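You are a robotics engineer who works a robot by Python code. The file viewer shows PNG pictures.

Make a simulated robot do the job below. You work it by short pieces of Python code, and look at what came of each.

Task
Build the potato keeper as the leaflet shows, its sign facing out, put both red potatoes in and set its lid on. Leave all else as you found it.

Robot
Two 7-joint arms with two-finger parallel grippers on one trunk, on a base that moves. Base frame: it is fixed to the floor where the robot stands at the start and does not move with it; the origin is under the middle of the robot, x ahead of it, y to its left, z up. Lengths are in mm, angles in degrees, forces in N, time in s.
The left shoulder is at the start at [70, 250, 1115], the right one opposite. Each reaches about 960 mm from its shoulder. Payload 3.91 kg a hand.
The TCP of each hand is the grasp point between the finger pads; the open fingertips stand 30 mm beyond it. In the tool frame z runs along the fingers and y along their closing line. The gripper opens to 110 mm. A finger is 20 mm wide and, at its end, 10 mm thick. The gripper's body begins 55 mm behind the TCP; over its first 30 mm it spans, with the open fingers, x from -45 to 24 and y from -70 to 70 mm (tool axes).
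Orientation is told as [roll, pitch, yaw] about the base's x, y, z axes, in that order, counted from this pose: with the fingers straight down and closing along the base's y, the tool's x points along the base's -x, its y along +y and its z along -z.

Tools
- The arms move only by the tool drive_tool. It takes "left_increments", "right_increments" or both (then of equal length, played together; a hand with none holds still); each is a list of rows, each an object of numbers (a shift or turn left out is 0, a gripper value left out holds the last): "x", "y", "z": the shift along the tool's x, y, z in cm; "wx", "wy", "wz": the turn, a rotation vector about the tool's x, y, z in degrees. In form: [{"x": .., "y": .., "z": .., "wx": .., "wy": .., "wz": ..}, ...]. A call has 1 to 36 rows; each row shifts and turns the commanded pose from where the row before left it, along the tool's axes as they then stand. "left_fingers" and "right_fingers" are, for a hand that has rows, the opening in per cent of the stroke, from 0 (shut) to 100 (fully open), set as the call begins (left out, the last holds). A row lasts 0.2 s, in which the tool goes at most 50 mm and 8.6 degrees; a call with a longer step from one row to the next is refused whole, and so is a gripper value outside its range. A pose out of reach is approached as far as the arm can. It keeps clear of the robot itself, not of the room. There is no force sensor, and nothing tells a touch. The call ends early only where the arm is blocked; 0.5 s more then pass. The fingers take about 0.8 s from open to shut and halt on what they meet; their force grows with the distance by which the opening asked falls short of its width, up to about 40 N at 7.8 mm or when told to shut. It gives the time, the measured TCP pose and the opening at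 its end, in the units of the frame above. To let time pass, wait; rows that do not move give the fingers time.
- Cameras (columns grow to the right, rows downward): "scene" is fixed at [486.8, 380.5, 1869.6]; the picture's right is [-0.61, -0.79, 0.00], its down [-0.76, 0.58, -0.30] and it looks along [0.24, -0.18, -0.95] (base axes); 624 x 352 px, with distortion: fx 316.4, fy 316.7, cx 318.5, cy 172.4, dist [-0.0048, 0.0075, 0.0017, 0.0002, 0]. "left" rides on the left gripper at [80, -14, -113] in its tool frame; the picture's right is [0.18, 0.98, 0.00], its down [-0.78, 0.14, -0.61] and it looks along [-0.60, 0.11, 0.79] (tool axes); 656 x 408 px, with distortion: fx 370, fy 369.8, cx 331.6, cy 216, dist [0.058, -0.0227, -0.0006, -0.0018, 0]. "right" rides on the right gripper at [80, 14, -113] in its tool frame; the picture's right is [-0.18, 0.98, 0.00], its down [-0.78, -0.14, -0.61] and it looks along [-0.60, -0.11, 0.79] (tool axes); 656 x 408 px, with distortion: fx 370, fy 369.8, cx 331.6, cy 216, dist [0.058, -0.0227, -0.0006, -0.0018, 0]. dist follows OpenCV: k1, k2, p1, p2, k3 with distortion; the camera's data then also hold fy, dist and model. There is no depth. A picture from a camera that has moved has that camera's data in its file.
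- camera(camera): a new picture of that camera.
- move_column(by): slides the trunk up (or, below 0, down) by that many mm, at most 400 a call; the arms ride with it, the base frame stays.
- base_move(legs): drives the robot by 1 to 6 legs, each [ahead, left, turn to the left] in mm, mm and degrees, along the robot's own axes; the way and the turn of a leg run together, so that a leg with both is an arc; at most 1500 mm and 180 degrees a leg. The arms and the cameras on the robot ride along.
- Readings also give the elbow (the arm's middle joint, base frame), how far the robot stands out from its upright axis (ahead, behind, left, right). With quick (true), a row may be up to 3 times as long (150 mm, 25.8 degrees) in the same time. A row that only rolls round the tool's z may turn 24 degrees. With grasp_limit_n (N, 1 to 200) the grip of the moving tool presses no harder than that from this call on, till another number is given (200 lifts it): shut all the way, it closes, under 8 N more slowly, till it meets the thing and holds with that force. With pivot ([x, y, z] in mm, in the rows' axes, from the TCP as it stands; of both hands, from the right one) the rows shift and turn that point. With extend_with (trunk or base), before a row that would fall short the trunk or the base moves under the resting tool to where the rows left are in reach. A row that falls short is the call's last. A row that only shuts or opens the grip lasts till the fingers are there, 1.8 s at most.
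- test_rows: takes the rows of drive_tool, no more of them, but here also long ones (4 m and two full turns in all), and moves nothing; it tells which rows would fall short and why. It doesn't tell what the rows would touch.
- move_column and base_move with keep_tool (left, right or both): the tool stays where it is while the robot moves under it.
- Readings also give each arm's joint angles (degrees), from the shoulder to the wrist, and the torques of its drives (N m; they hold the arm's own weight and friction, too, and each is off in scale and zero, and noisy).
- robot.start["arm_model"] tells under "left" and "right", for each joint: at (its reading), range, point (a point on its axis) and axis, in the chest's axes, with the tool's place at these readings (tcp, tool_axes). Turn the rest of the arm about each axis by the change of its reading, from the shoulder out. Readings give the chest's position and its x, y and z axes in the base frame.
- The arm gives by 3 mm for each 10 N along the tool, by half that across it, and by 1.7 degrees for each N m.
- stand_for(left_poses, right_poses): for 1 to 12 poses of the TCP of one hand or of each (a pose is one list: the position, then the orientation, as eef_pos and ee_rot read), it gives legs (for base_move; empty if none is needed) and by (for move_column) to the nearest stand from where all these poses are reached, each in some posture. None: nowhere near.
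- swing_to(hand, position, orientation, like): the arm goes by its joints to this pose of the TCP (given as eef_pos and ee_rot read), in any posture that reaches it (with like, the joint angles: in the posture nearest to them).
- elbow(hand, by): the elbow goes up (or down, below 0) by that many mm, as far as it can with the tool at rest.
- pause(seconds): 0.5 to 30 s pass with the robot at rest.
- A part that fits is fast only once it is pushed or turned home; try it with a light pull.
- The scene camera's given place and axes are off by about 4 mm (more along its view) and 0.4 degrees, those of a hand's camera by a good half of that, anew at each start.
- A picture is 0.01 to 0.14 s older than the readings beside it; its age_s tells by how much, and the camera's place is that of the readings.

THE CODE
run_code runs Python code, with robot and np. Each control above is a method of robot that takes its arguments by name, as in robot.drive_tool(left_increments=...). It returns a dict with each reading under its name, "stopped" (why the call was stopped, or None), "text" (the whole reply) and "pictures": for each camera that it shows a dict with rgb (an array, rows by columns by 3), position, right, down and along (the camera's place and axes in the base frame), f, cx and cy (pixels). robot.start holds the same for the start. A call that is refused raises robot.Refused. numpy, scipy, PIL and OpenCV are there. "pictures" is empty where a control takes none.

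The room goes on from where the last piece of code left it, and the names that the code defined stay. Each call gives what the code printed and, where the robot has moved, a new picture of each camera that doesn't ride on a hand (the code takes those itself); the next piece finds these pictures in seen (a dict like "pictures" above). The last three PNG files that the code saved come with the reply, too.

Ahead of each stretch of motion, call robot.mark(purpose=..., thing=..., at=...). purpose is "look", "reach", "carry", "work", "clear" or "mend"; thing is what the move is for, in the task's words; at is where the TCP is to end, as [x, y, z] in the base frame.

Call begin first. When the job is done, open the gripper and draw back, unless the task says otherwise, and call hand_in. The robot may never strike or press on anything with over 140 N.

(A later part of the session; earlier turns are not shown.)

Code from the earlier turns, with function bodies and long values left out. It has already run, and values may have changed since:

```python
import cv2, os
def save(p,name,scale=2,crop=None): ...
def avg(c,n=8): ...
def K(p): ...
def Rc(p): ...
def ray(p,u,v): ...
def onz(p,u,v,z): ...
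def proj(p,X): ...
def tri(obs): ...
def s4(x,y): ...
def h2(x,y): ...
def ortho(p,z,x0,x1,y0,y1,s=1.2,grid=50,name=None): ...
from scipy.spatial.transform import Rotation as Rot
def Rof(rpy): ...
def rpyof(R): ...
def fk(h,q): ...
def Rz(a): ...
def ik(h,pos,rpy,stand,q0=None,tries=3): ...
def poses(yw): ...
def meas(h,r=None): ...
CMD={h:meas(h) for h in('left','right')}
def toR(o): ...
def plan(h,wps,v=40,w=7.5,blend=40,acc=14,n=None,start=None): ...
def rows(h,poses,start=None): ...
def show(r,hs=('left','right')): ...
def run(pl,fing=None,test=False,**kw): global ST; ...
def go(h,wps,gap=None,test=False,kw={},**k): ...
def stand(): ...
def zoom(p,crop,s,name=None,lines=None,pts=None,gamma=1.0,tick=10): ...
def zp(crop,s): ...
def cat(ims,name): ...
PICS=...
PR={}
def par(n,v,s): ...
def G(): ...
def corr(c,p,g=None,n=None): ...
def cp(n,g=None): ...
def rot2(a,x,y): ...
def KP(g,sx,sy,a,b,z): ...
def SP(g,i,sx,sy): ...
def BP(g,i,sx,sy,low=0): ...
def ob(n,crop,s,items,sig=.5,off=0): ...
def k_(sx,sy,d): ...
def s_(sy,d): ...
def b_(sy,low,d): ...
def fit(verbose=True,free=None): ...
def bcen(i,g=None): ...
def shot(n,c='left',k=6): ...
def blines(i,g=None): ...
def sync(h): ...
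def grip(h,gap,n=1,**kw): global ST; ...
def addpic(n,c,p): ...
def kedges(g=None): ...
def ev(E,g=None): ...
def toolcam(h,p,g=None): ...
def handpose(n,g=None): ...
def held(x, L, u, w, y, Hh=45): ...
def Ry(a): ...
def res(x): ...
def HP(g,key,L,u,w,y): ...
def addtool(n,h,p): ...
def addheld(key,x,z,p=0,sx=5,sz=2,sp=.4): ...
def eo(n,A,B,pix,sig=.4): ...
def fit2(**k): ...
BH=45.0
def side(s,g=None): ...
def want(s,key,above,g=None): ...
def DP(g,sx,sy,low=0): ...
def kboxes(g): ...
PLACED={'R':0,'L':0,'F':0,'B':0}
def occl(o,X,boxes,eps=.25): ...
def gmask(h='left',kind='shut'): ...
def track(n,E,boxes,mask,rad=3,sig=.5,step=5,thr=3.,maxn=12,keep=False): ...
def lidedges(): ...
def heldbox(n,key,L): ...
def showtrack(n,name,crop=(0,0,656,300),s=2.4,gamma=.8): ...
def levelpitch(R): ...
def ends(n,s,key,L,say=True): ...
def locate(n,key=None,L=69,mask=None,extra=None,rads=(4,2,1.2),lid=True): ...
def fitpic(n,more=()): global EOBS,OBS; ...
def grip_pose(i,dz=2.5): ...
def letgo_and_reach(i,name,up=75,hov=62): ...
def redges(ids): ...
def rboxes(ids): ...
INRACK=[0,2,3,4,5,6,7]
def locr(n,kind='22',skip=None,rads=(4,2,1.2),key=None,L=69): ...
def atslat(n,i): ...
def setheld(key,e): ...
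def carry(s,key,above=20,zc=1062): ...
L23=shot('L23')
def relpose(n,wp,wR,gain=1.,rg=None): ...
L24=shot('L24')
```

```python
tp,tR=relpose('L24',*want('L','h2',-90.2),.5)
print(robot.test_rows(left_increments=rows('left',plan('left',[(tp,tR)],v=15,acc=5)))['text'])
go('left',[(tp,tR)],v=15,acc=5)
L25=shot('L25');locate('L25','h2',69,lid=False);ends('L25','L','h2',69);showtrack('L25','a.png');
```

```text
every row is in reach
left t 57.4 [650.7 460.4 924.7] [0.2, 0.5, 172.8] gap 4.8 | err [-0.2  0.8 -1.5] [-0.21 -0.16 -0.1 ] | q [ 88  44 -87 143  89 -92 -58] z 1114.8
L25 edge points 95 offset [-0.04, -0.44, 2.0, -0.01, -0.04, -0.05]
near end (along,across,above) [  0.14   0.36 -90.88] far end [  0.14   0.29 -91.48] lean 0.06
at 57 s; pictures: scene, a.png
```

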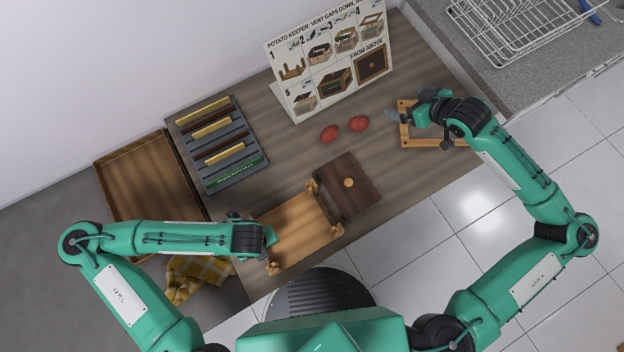

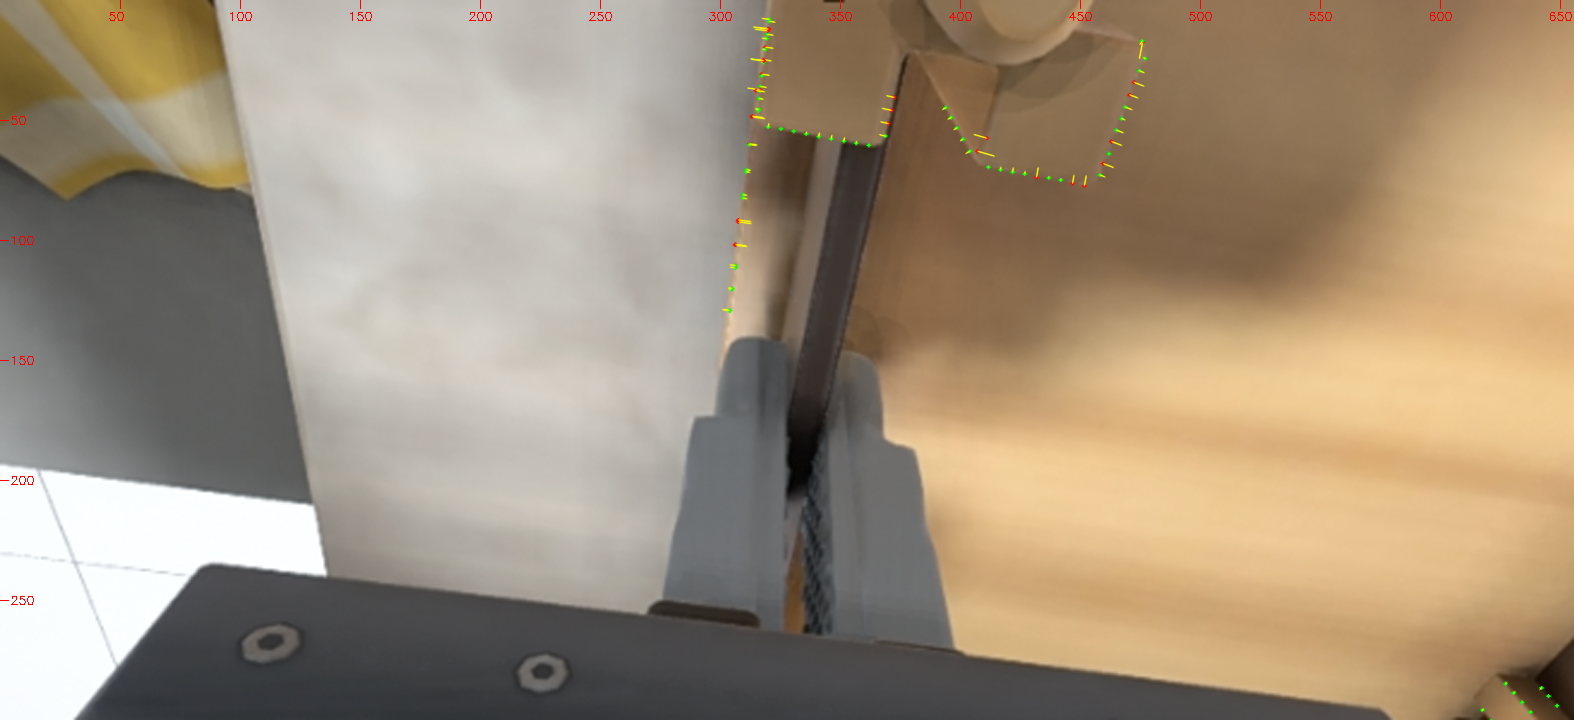

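```python
PLACED['L']=1;INRACK.remove(4)
def letgo_and_reach(i,name,thing='slat'):
    p0,R0_=CMD['left']
    robot.mark(purpose='clear',thing=thing,at=np.r_[p0[:2],1040].round().tolist())
    grip('left',22)
    gp,gR=grip_pose(i,4.5)
    robot.mark(purpose='reach',thing=name,at=gp.round().tolist())
    go('left',[(np.r_[p0[:2],1058],R0_),(gp+[0,0,105],gR),(gp+[0,0,42],gR,26),(gp,gR,14)],blend=26,v=42,w=8)
letgo_and_reach(3,'long dark slat')
L26=shot('L26');locr('L26',rads=(7,4,2,1.2));atslat('L26',3);showtrack('L26','a.png');
```

```text
left t 58.1 [650.7 460.5 924.3] [0.1, 0.4, 172.8] gap 21.9 | err [-0.2  0.9 -1.9] [-0.09 -0.07 -0.1 ] | q [ 88  44 -88 143  89 -92 -58] z 1114.8
left t 62.8 [1006.6  386.8  913.8] [0.1, 0.1, -98.6] gap 21.9 | err [-0.7  1.2 -2.1] [ 0.08 -0.11 -0.24] | q [ 90  40 -90  82  90 -89 -26] z 1113.3
L26 edge points 164 offset [0.64, 0.62, -0.01, 0.01, 0.07, -0.02]
slat top ends in tool [95.67 -1.03  3.75] [-95.32  -0.22   3.69] slot y -1.12 -0.18
at 63 s; pictures: scene, a.png
```

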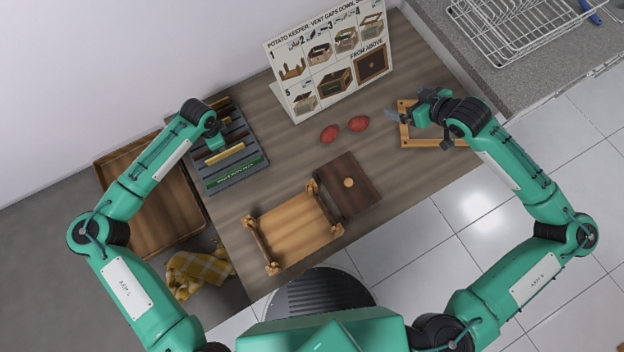

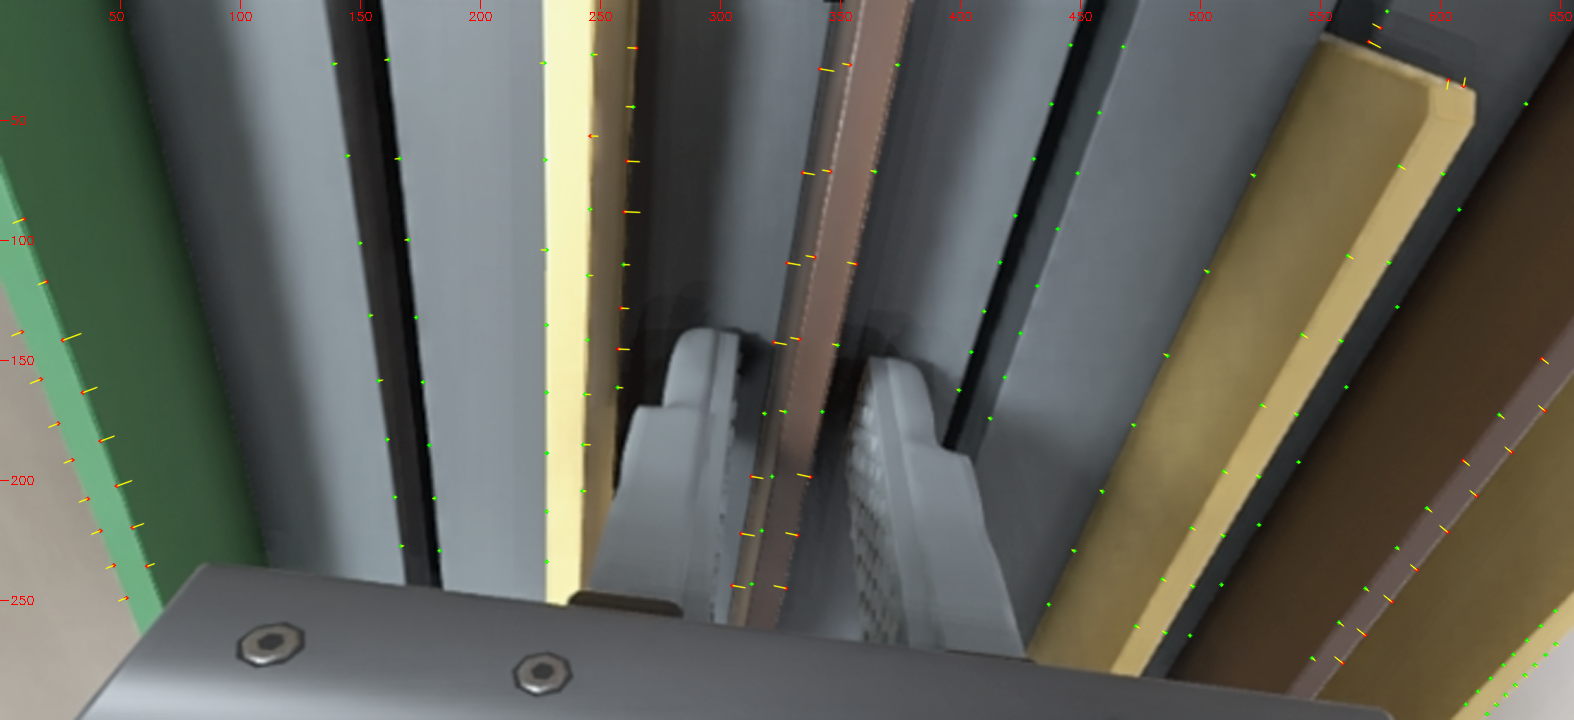

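```python
_red=redges
def redges(ids):
    E=_red(ids)
    for i in ids:
        for sx in(-1,1):
            for sy in(-1,1): E.append(((BP,(i,sx,sy,1)),(BP,(i,sx,sy,29))))
    return E
def trimgrip(n,i):
    hp,hR=handpose(n);gp,gR=grip_pose(i,3);d=gR.T@(gp-hp);d[0]=0 if abs(d[0])<2 else d[0];d[2]=0 if abs(d[2])<1.5 else d[2]
    tp,tR=relpose(n,hp+gR@d,gR,1.,.7)
    run({'left':[(tp,tR)]},{'left':11});grip('left',0)
trimgrip('L26',3)
L27=shot('L27');locr('L27','shut',skip=3);e=atslat('L27',3);showtrack('L27','a.png');
zoom(cp('L27'),(520,0,640,80),10,'b.png',lines=ev(redges([5])),gamma=.7);
```

```text
left t 63.6 [1006.8  386.3  915. ] [-0.1, -0.1, -98.3] gap 10.8 | err [ 0.1  0.6 -0.9] [-0.08  0.03 -0.12] | q [ 90  40 -90  82  90 -89 -26] z 1113.3
left t 64.2 [1006.7  385.9  915.1] [-0.1, 0.0, -98.3] gap 4.8 | err [-0.   0.2 -0.8] [ 0.02  0.02 -0.12] | q [ 90  40 -90  81  90 -89 -26] z 1113.3
L27 edge points 152 offset [0.24, -0.01, -0.23, 0.05, 0.03, -0.0]
slat top ends in tool [94.92  0.19  3.65] [-96.07   0.14   3.86] slot y 0.29 0.32
at 64 s; pictures: scene, a.png, b.png
```

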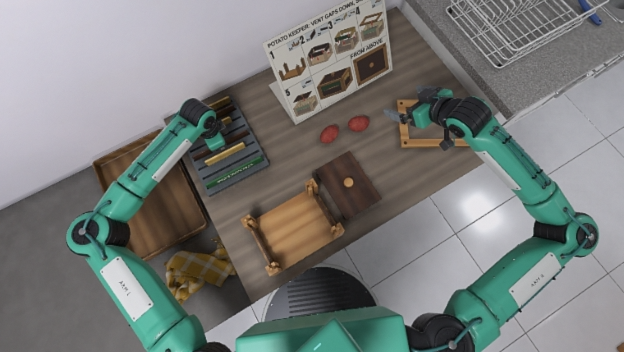

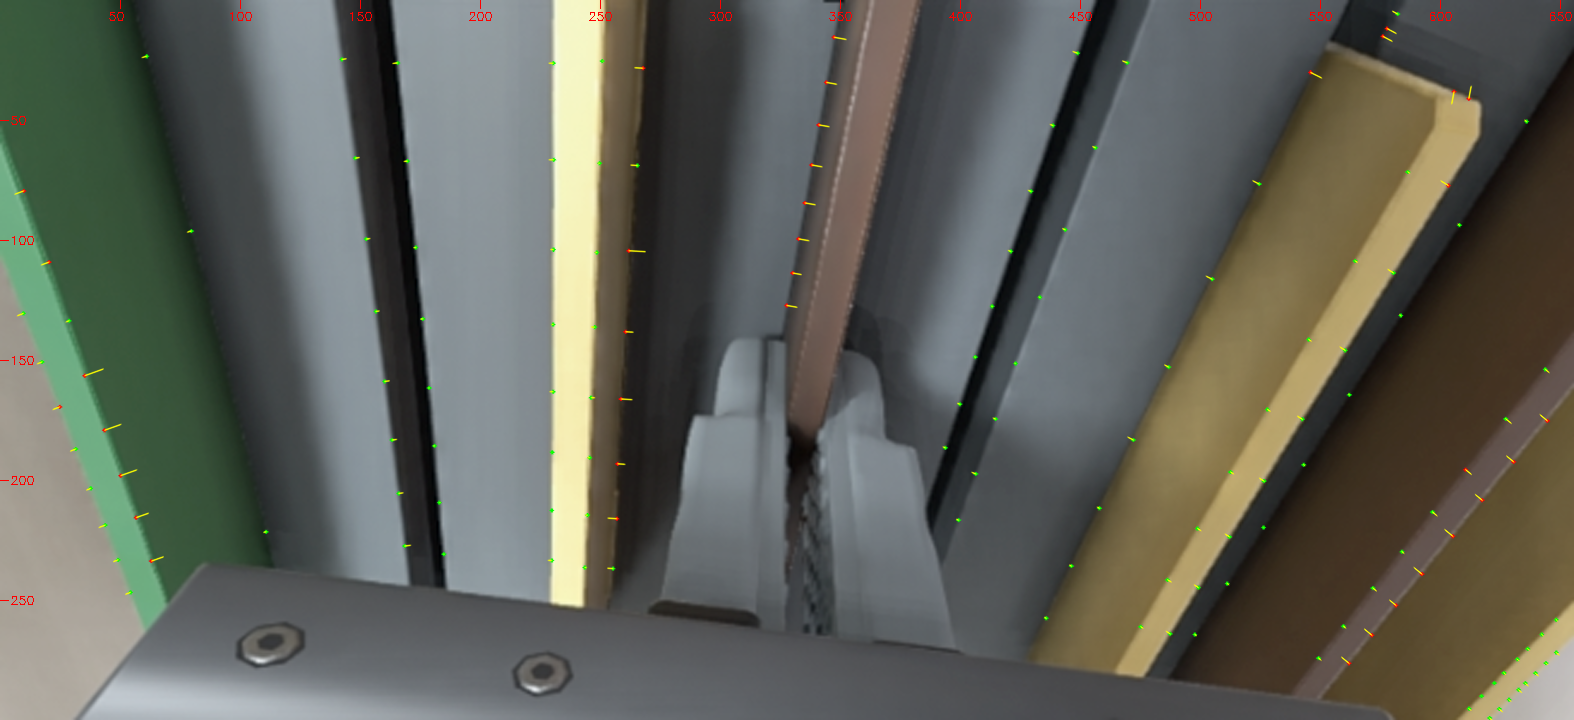

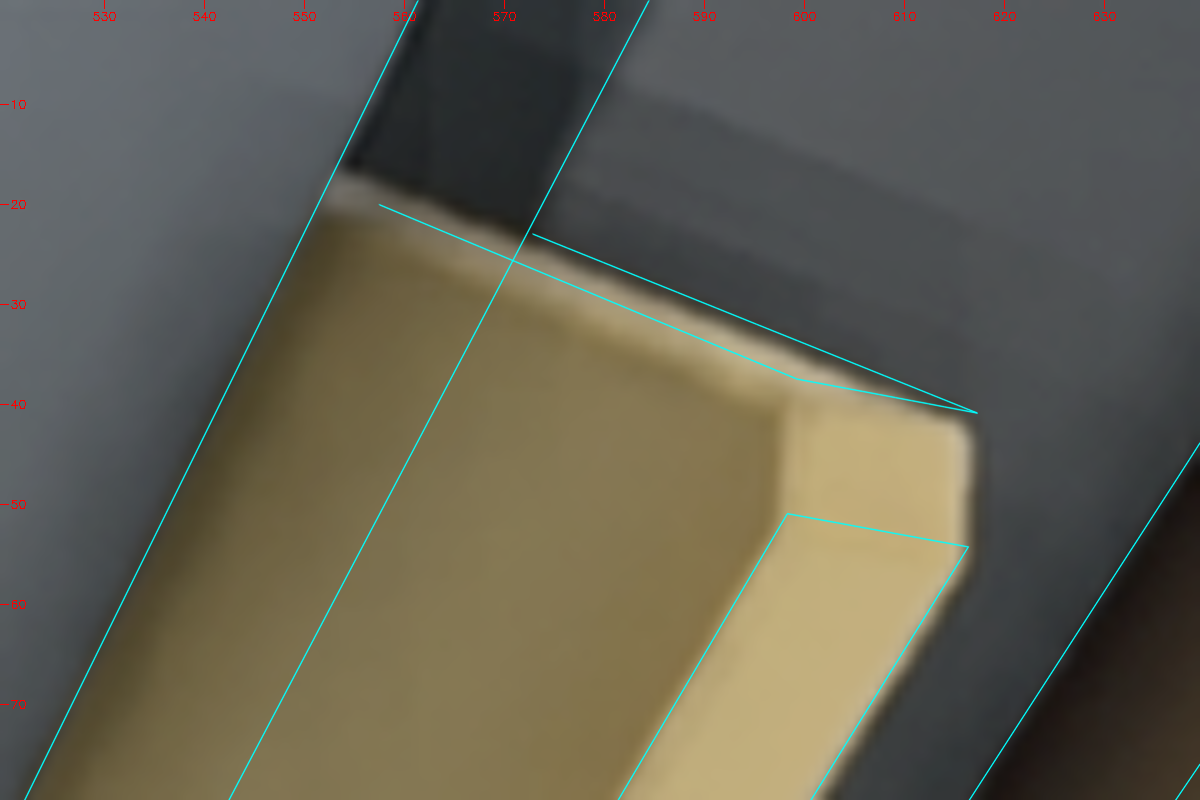

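```python
ob('L27',(0,0),1,b_(1,1,{5:[(597.7,39.2),(617.3,42.3)]})+b_(1,0,{5:[(597.5,52.2),(616,55.4)]}),.3)
fitpic('L27');e=atslat('L27',3);setheld('h3',e)
def carry(s,key,name,above=20,zc=1062,test=False):
    wp,wR=want(s,key,above);p0,R0_=CMD['left']
    robot.mark(purpose='carry',thing=name,at=(wp-[0,0,above+G()['H']-BH*PLACED[s]]).round().tolist())
    w=[(p0+[0,0,20],R0_,9),(np.r_[p0[:2],1030],R0_),(np.r_[wp[:2],zc+8],wR),(wp,wR,11)]
    pl=plan('left',w,blend=26,v=40,w=7.5);t=robot.test_rows(left_increments=rows('left',pl[:36]))['text'];print(len(pl),t)
    if 'every row' in t: run({'left':pl})
carry('F','h3','long dark slat')
L28=shot('L28');locate('L28','h3',99,rads=(6,4,2,1.2));ends('L28','F','h3',99);showtrack('L28','a.png')
cat([zoom(L27,(310,0,400,150),7,gamma=.6),zoom(L28,(310,0,400,150),7,gamma=.6)],'b.png')
```

```text
slat top ends in tool [94.58  0.2   3.59] [-96.41   0.14   3.9 ] slot y 0.3 0.31
20 every row is in reach
left t 68.6 [ 564.8  367.5 1033.3] [0.1, -0.4, -97.3] gap 4.8 | err [ 0.7  0.6 -2.6] [-0.32 -0.06 -0.09] | q [106  20 -83 133 110 -89  46] z 1115.5
L28 edge points 111 offset [0.44, -0.89, -1.33, 0.11, 0.01, 0.06]
near end (along,across,above) [ 1.49  1.24 18.35] far end [ 1.49  1.13 19.14] lean -0.05
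at 69 s; pictures: scene, a.png, b.png
```

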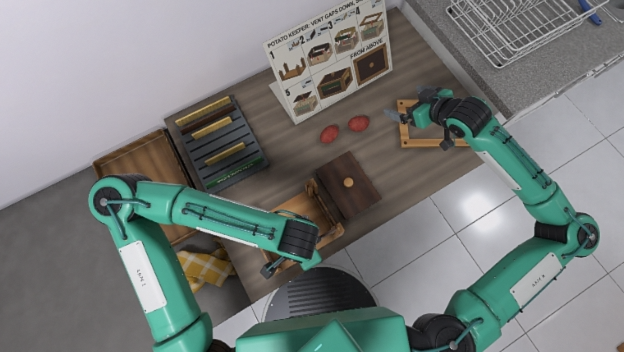

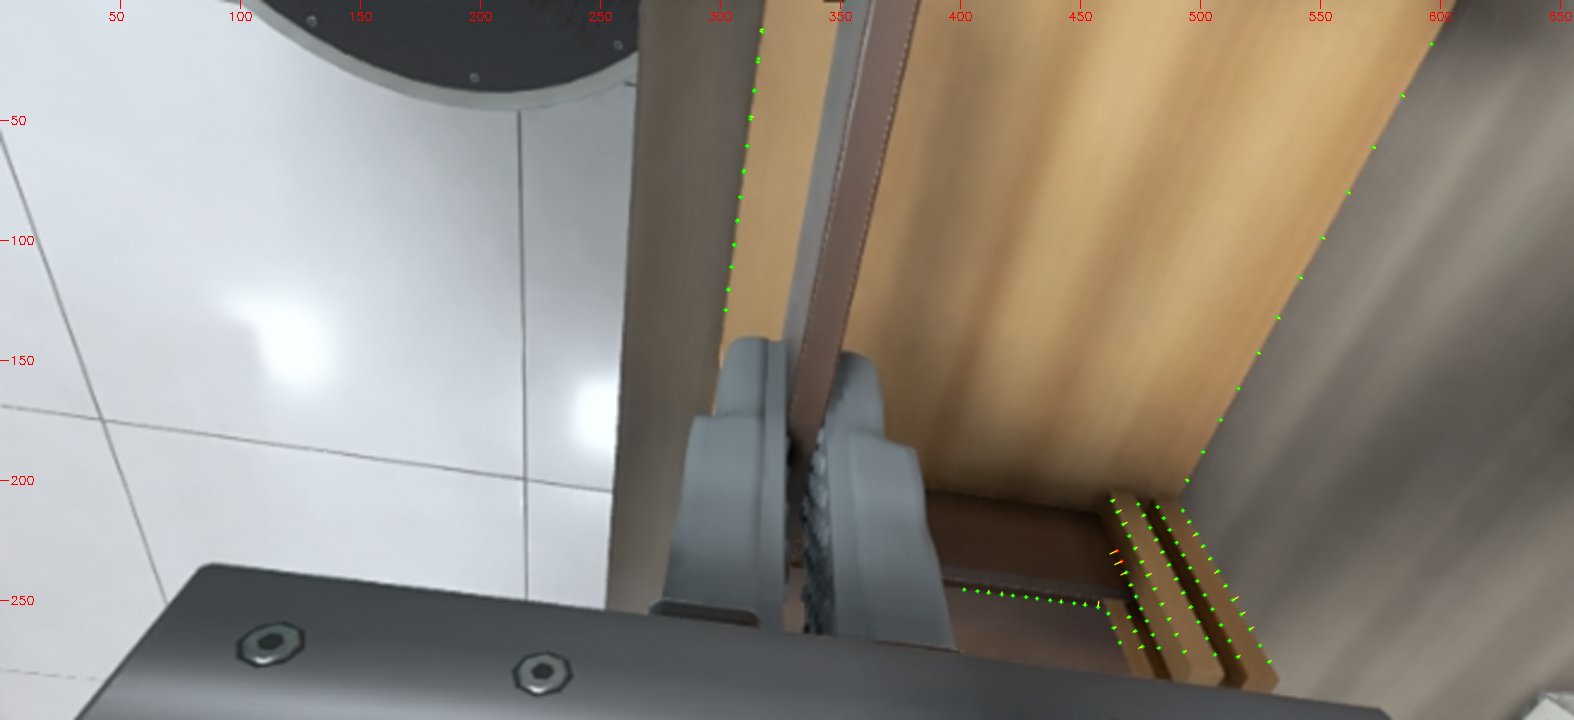

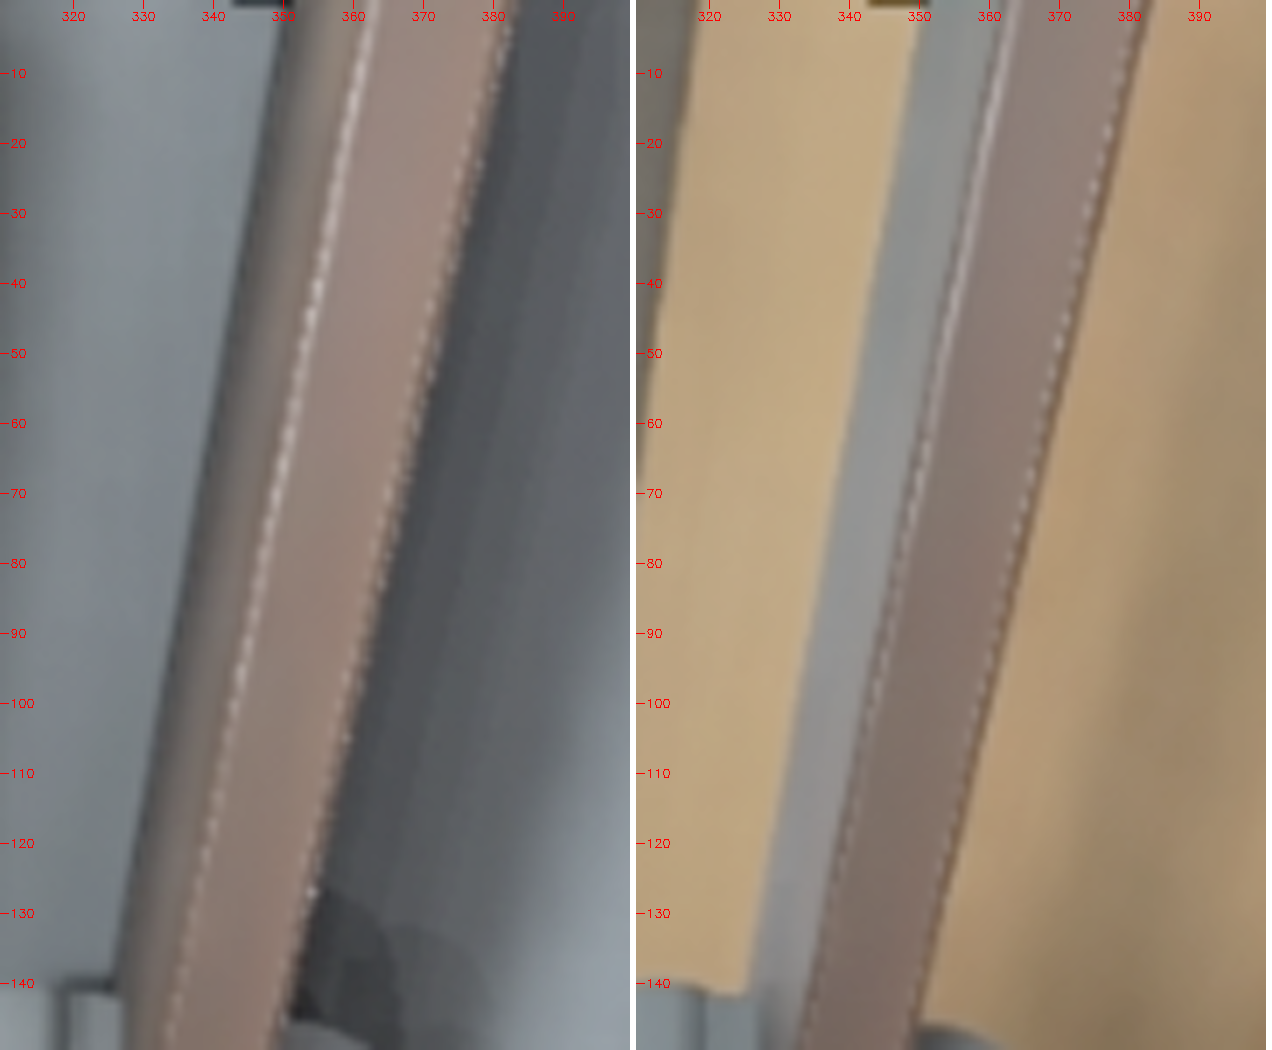

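```python
locate('L28','h3',99,rads=(2,1.2),lid=False);ends('L28','F','h3',99)
def CP(g,s,n,sx,sy,top=1):
    c=g['pw']/2;z=g['zt']+g['tb']+BH*(n-1+top)
    if s in'RL': x,y=sy*62,(g['B']-c)*(1 if s=='L' else -1)+sx*g['bt']/2
    else: x,y=(g['A']-c)*(1 if s=='B' else -1)+sx*g['bt']/2,sy*92
    a,b=rot2(g['kw'],x,y);return np.array([g['kx']+a,g['ky']+b,z])
def cedges(): return [((CP,(s,n,sx,-1,t)),(CP,(s,n,sx,1,t))) for s,n in PLACED.items() if n for sx in(-1,1) for t in(0,1)]
zoom(cp('L28'),(380,190,550,300),9,'a.png',lines=ev(kedges())+[(*x,(255,0,255)) for x in ev(cedges())],gamma=.6);
```

```text
L28 edge points 101 offset [0.46, -0.91, -1.44, 0.04, 0.01, 0.02]
near end (along,across,above) [ 1.39  1.21 18.4 ] far end [ 1.39  1.21 19.42] lean -0.06
at 69 s; pictures: a.png
```

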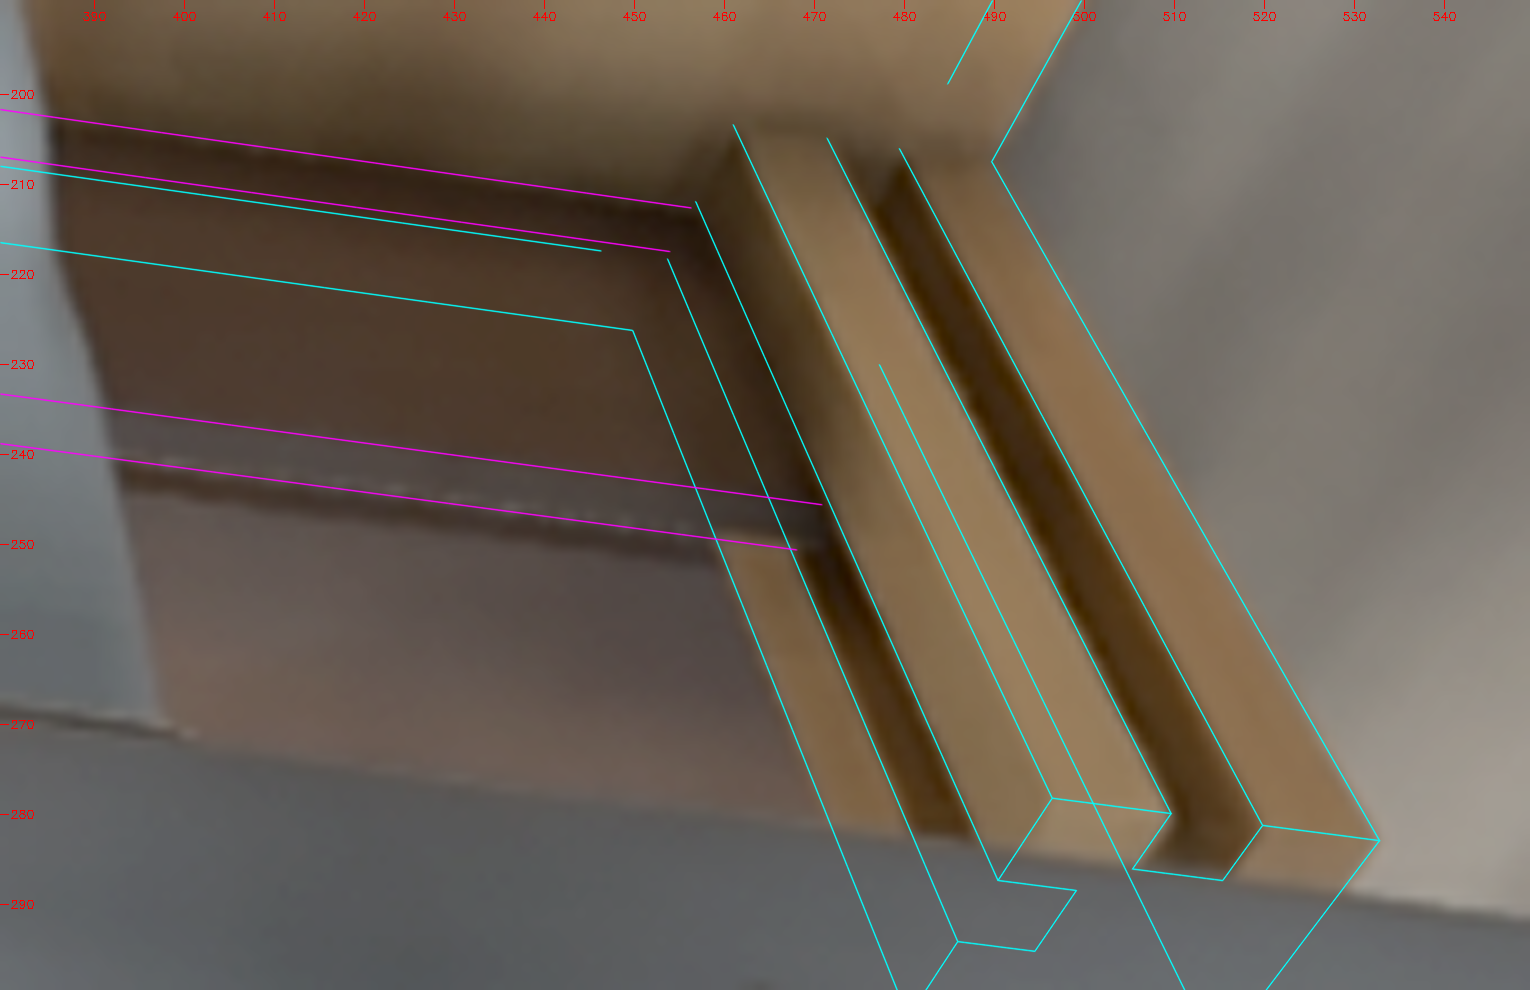

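```python
go('left',[relpose('L28',*want('F','h3',3),.8)],v=8)
L29=shot('L29');locate('L29','h3',99);ends('L29','F','h3',99);showtrack('L29','a.png');
```

```text
left t 69.7 [ 564.   366.7 1018.7] [0.1, 0.1, -97.2] gap 4.8 | err [ 1.   1.  -1.3] [-0.05 -0.04  0.01] | q [105  20 -85 133 107 -88  47] z 1115.5
L29 edge points 104 offset [0.39, -1.34, -0.26, 0.05, 0.02, 0.03]
near end (along,across,above) [0.38 0.59 2.59] far end [0.38 0.57 1.88] lean 0.02
at 70 s; pictures: scene, a.png
```

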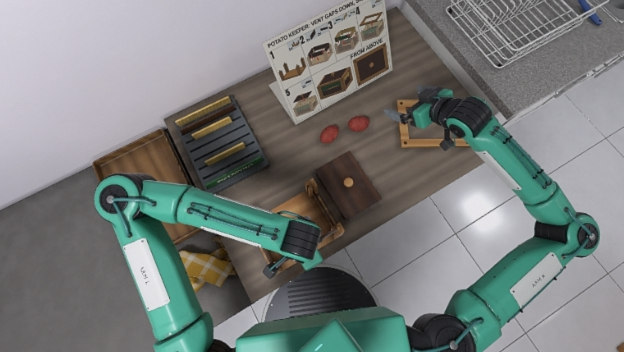

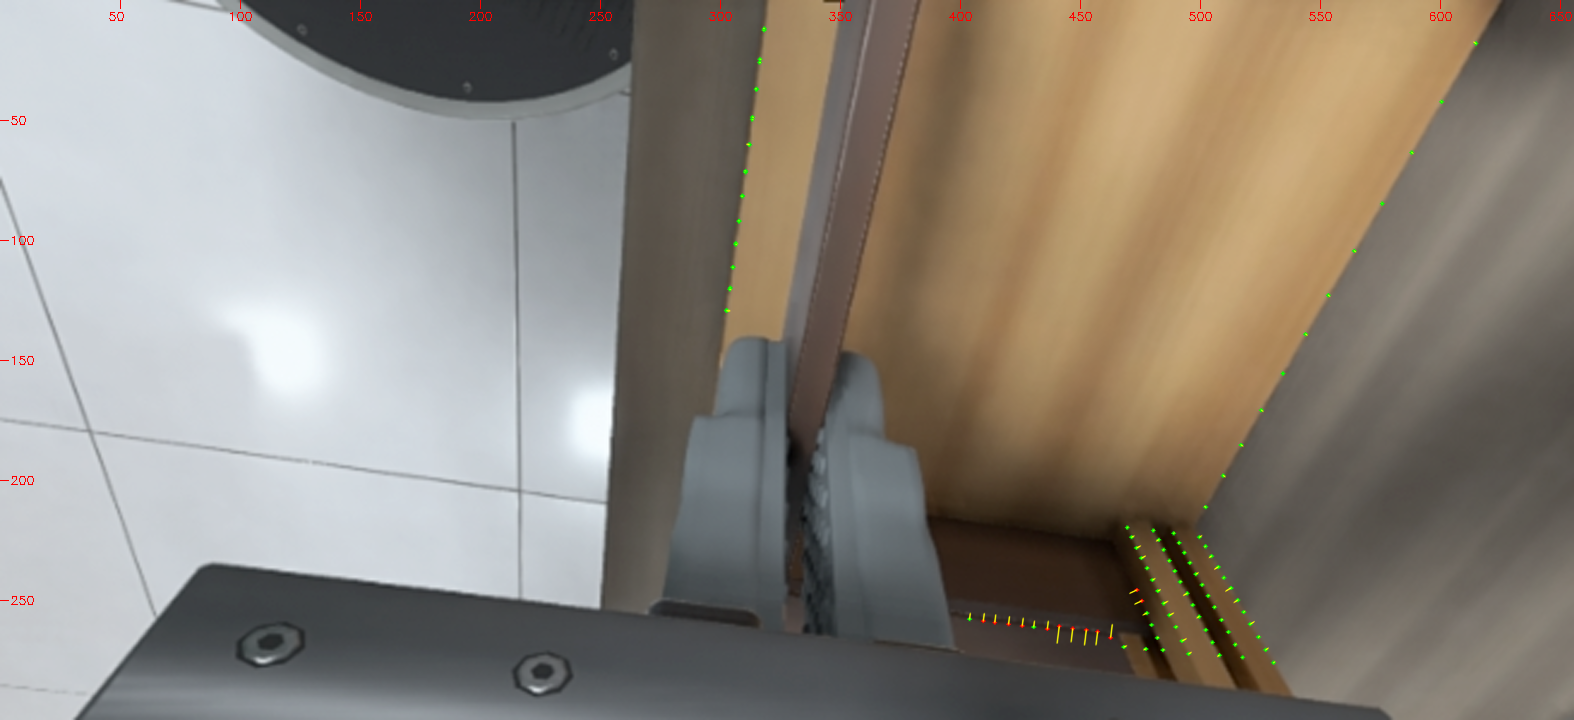

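```python
locate('L29','h3',99,rads=(2,1.2),lid=False);ends('L29','F','h3',99)
def feed(n,s,key,depth=-10,gain=.9):
    a=relpose(n,*want(s,key,1.2),gain,.4);b=relpose(n,*want(s,key,depth),gain,.4)
    run({'left':[a]+plan('left',[b],v=4,start=a)})
feed('L29','F','h3')
L30=shot('L30');locate('L30','h3',99,lid=False);ends('L30','F','h3',99)
cat([zoom(L29,(310,0,400,150),7,gamma=.6),zoom(L30,(310,0,400,150),7,gamma=.6)],'b.png')
def slip(a,b):
    """sideways shift (px) of the held slat's edges between two pictures, at several rows"""
    out=[]
    for v in(12,50,90,125):
        u0=int(372-v*.24);pa,pb=[np.abs(np.diff(cv2.GaussianBlur(p['rgb'][v-6:v+7,u0-26:u0+16].astype(np.float32),(0,0),.6).mean(2),axis=1)) for p in(a,b)]
        c=[(pa[:,3:-3]*pb[:,3+k:pb.shape[1]-3+k]).sum() for k in(-2,-1,0,1,2)];j=int(np.clip(np.argmax(c),1,3))
        out.append(round(float(j-2+.5*(c[j-1]-c[j+1])/(c[j-1]-2*c[j]+c[j+1])),2))
    print('slip px',out);return np.abs(out).max()
slip(L29,L30)
```

```text
L29 edge points 92 offset [0.46, -1.16, -0.32, 0.03, 0.01, -0.02]
near end (along,across,above) [0.22 0.57 2.73] far end [0.22 0.68 2.13] lean -0.02
left t 70.7 [ 561.6  365.8 1005.6] [0.1, 0.2, -97.2] gap 4.8 | err [-0.8  0.1 -2. ] [ 0.12 -0.06  0.03] | q [104  19 -86 134 105 -87  48] z 1115.5
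L30 edge points 83 offset [1.01, -0.63, -0.18, 0.03, 0.02, 0.04]
near end (along,across,above) [-0.62 -0.16 -9.79] far end [ -0.62  -0.22 -10.17] lean -0.08
slip px [-0.04, -0.0, 0.04, 0.05]
at 71 s; pictures: scene, b.png
```

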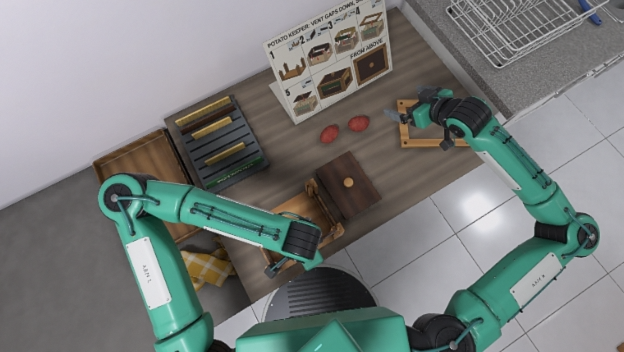

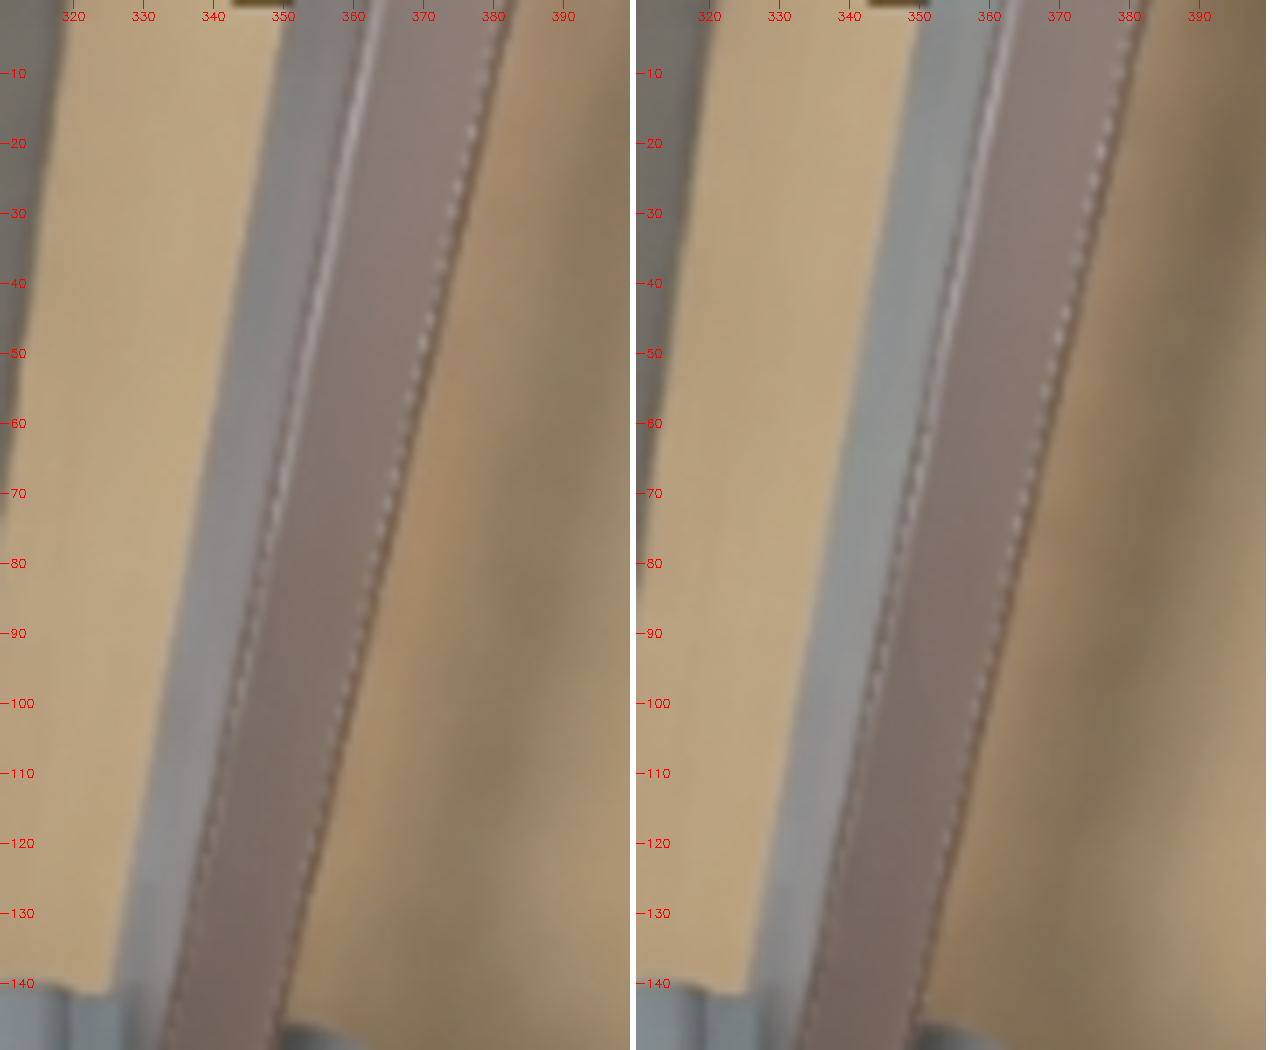

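```python
go('left',[relpose('L30',*want('F','h3',-90.0),.6,.4)],v=15,acc=5)
L31=shot('L31');locate('L31','h3',99,lid=False);ends('L31','F','h3',99);slip(L30,L31);showtrack('L31','a.png');
```

```text
left t 72.7 [561.7 365.7 924.4] [0.1, 0.0, -97.2] gap 4.8 | err [-0.8 -0.4 -3.1] [-0.03 -0.01  0.02] | q [ 97  18 -96 135  92 -83  50] z 1114.2
L31 edge points 36 offset [-0.19, -0.4, 0.46, 0.04, -0.04, 0.02]
near end (along,across,above) [ -0.3   -0.03 -91.15] far end [ -0.3   -0.06 -91.28] lean 0.05
slip px [-0.05, -0.02, 0.03, -0.02]
at 73 s; pictures: scene, a.png
```

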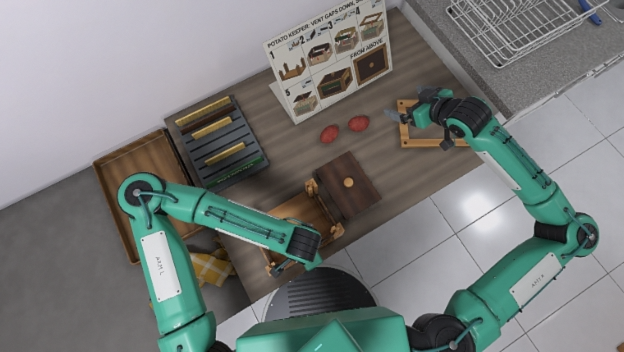

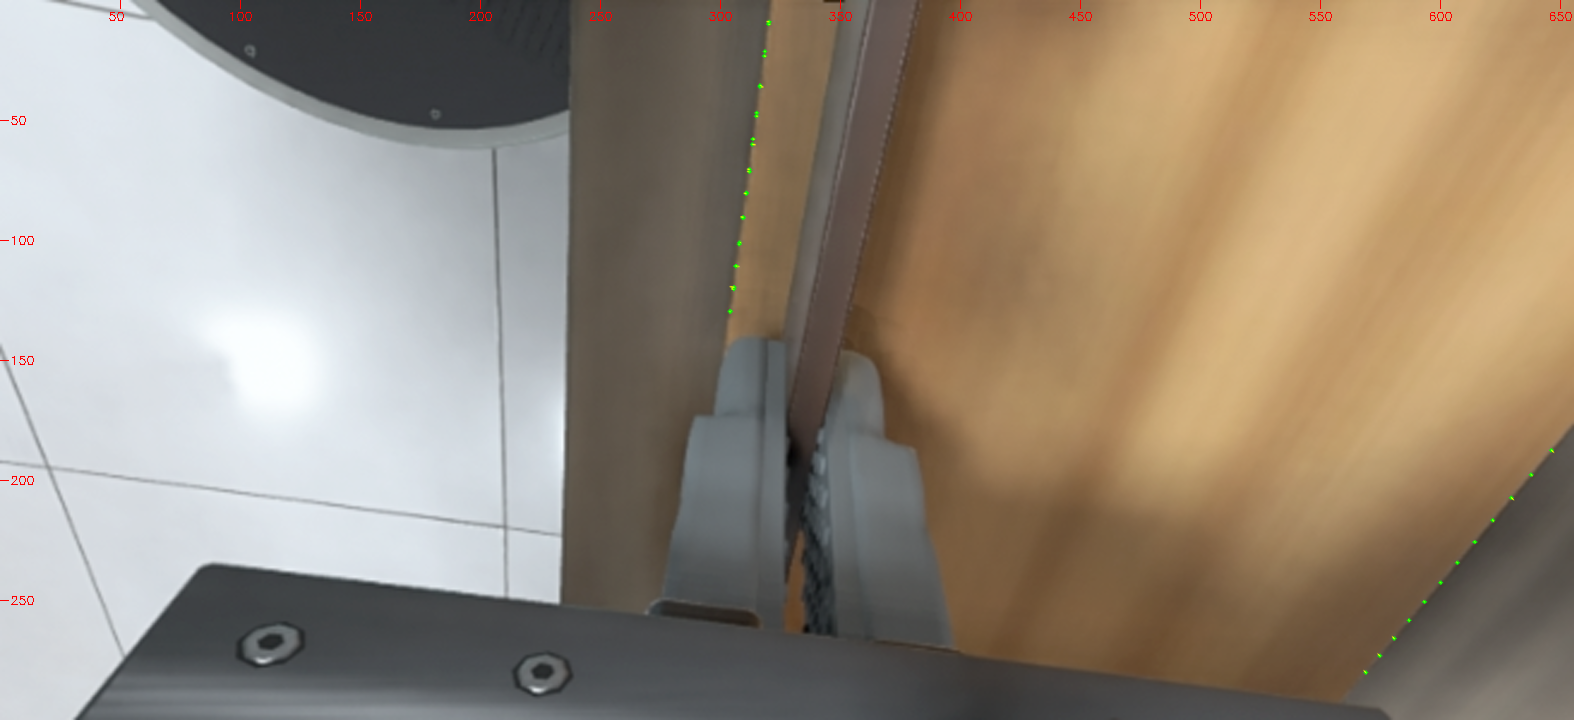

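```python
PLACED['F']=1;INRACK.remove(3)
letgo_and_reach(6,'long dark slat')
L32=shot('L32');locr('L32',rads=(7,4,2,1.2));atslat('L32',6);showtrack('L32','a.png');
```

```text
left t 73.3 [562.  366.  924.7] [0.1, 0.1, -97.2] gap 21.9 | err [-0.5 -0.1 -2.8] [ 0.07 -0.02  0.02] | q [ 97  18 -96 135  92 -83  50] z 1114.2
left t 78.6 [1114.2  369.2  913.7] [0.0, 0.1, -98.3] gap 21.9 | err [-0.2 -0.3 -2.2] [ 0.1  -0.01  0.06] | q [ 90  28 -91  51  90 -89 -46] z 1116.9
L32 edge points 122 offset [0.6, 1.04, 0.22, 0.07, 0.03, -0.03]
slat top ends in tool [96.34 -1.46  3.47] [-94.65  -1.9    3.71] slot y -1.69 -1.75
at 79 s; pictures: scene, a.png
```

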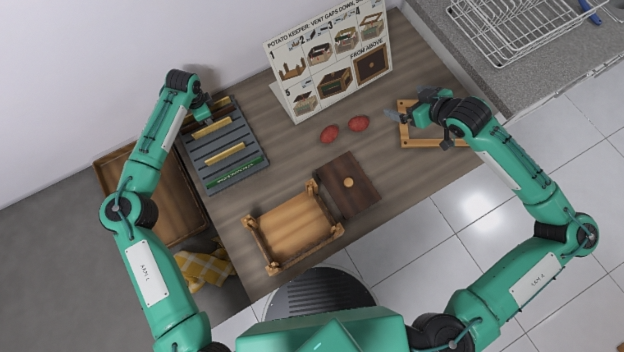

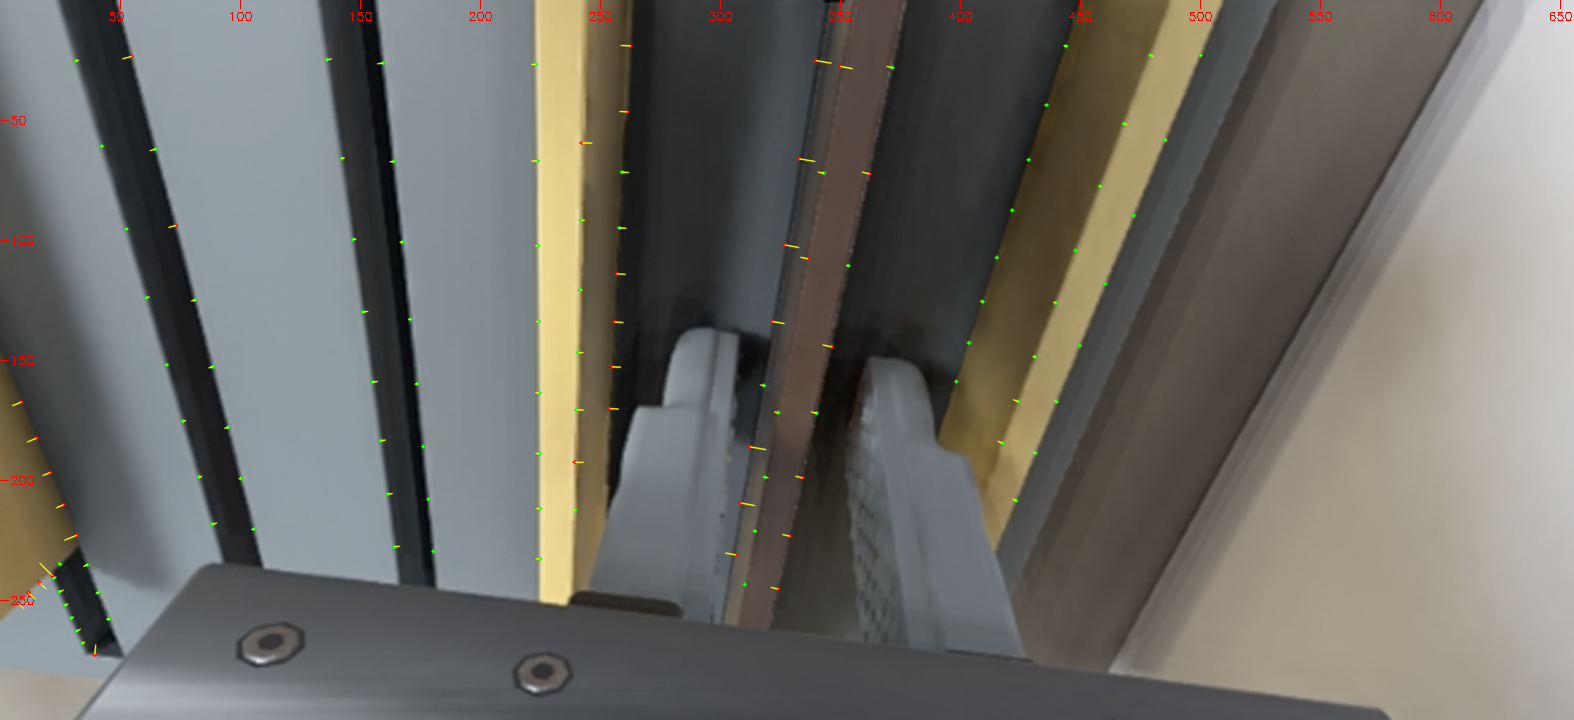

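```python
trimgrip('L32',6)
L33=shot('L33');locr('L33','shut',skip=6);e=atslat('L33',6)
cat([zoom(cp('L33'),(0,205,80,290),9,lines=ev(redges([2])),gamma=.7),zoom(cp('L33'),(0,205,80,290),9,gamma=.7)],'b.png')
```

```text
left t 79.2 [1113.9  369.3  915. ] [0.0, 0.1, -98.3] gap 11.1 | err [ 1.1 -0.5 -0.9] [0.05 0.02 0.08] | q [ 90  28 -91  51  90 -89 -45] z 1116.9
left t 79.8 [1113.4  369.1  914.7] [0.1, 0.1, -98.3] gap 5.2 | err [ 0.6 -0.7 -1.2] [ 0.04 -0.08  0.08] | q [ 90  29 -91  51  90 -89 -45] z 1116.9
L33 edge points 109 offset [0.16, 1.97, -0.19, 0.03, -0.03, -0.0]
slat top ends in tool [96.98  0.93  3.4 ] [-94.01   0.5    3.28] slot y 0.68 0.64
at 80 s; pictures: scene, b.png
```

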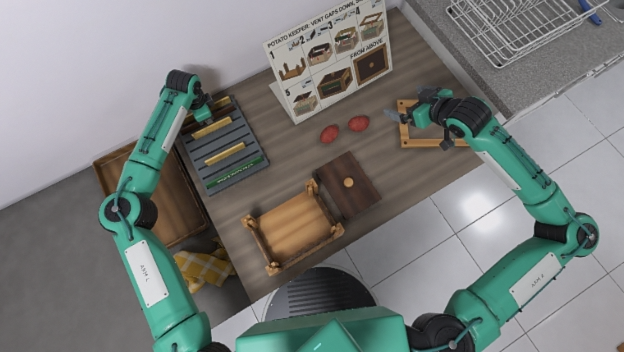

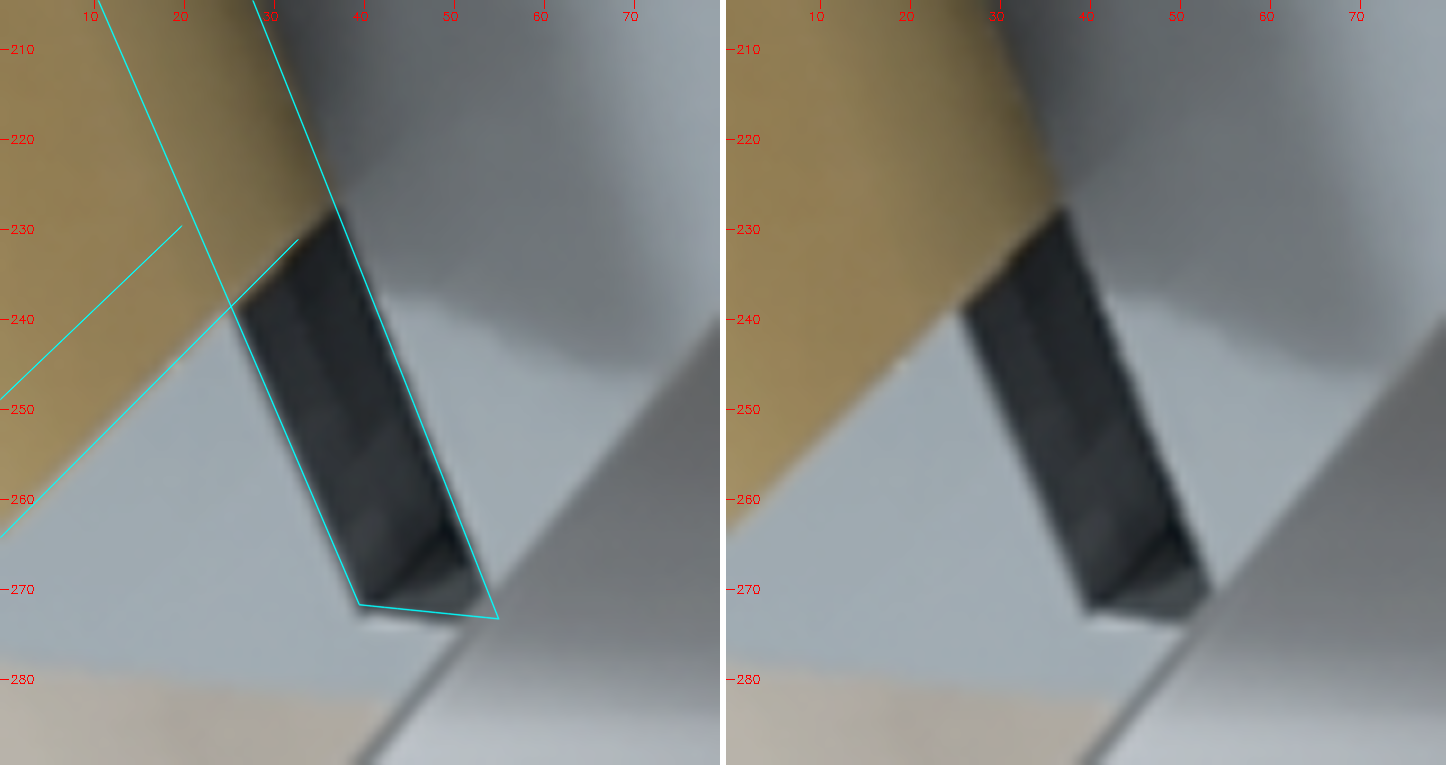

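```python
setheld('h4',e)
robot.mark(purpose='carry',thing='long dark slat',at=(side('B')[0]-[0,0,42]).round().tolist())
p0,R0_=CMD['left'];p1=p0+R0_[:,1]*.45
go('left',[(p1+[0,0,3],R0_,9),(p1+[0,0,20],R0_,9),(p1+[0,0,62],R0_)],blend=3,v=25)
L34=shot('L34');locr('L34','shut',skip=6,key='h4',L=99);e2=atslat('L34',6);slip(L33,L34);showtrack('L34','a.png');
```

```text
left t 81.4 [1112.1  370.3  975.9] [0.0, 0.1, -98.3] gap 5.2 | err [-1.1  0.6 -2. ] [0.05 0.02 0.08] | q [ 94  28 -89  51  91 -94 -46] z 1116.9
L34 edge points 147 offset [-0.06, 0.82, 0.76, 0.06, 0.04, -0.08]
slat top ends in tool [94.62  0.73 64.4 ] [-96.36   0.16  64.21] slot y 0.57 0.37
slip px [-0.69, -0.78, -0.8, -0.71]
at 81 s; pictures: scene, a.png
```

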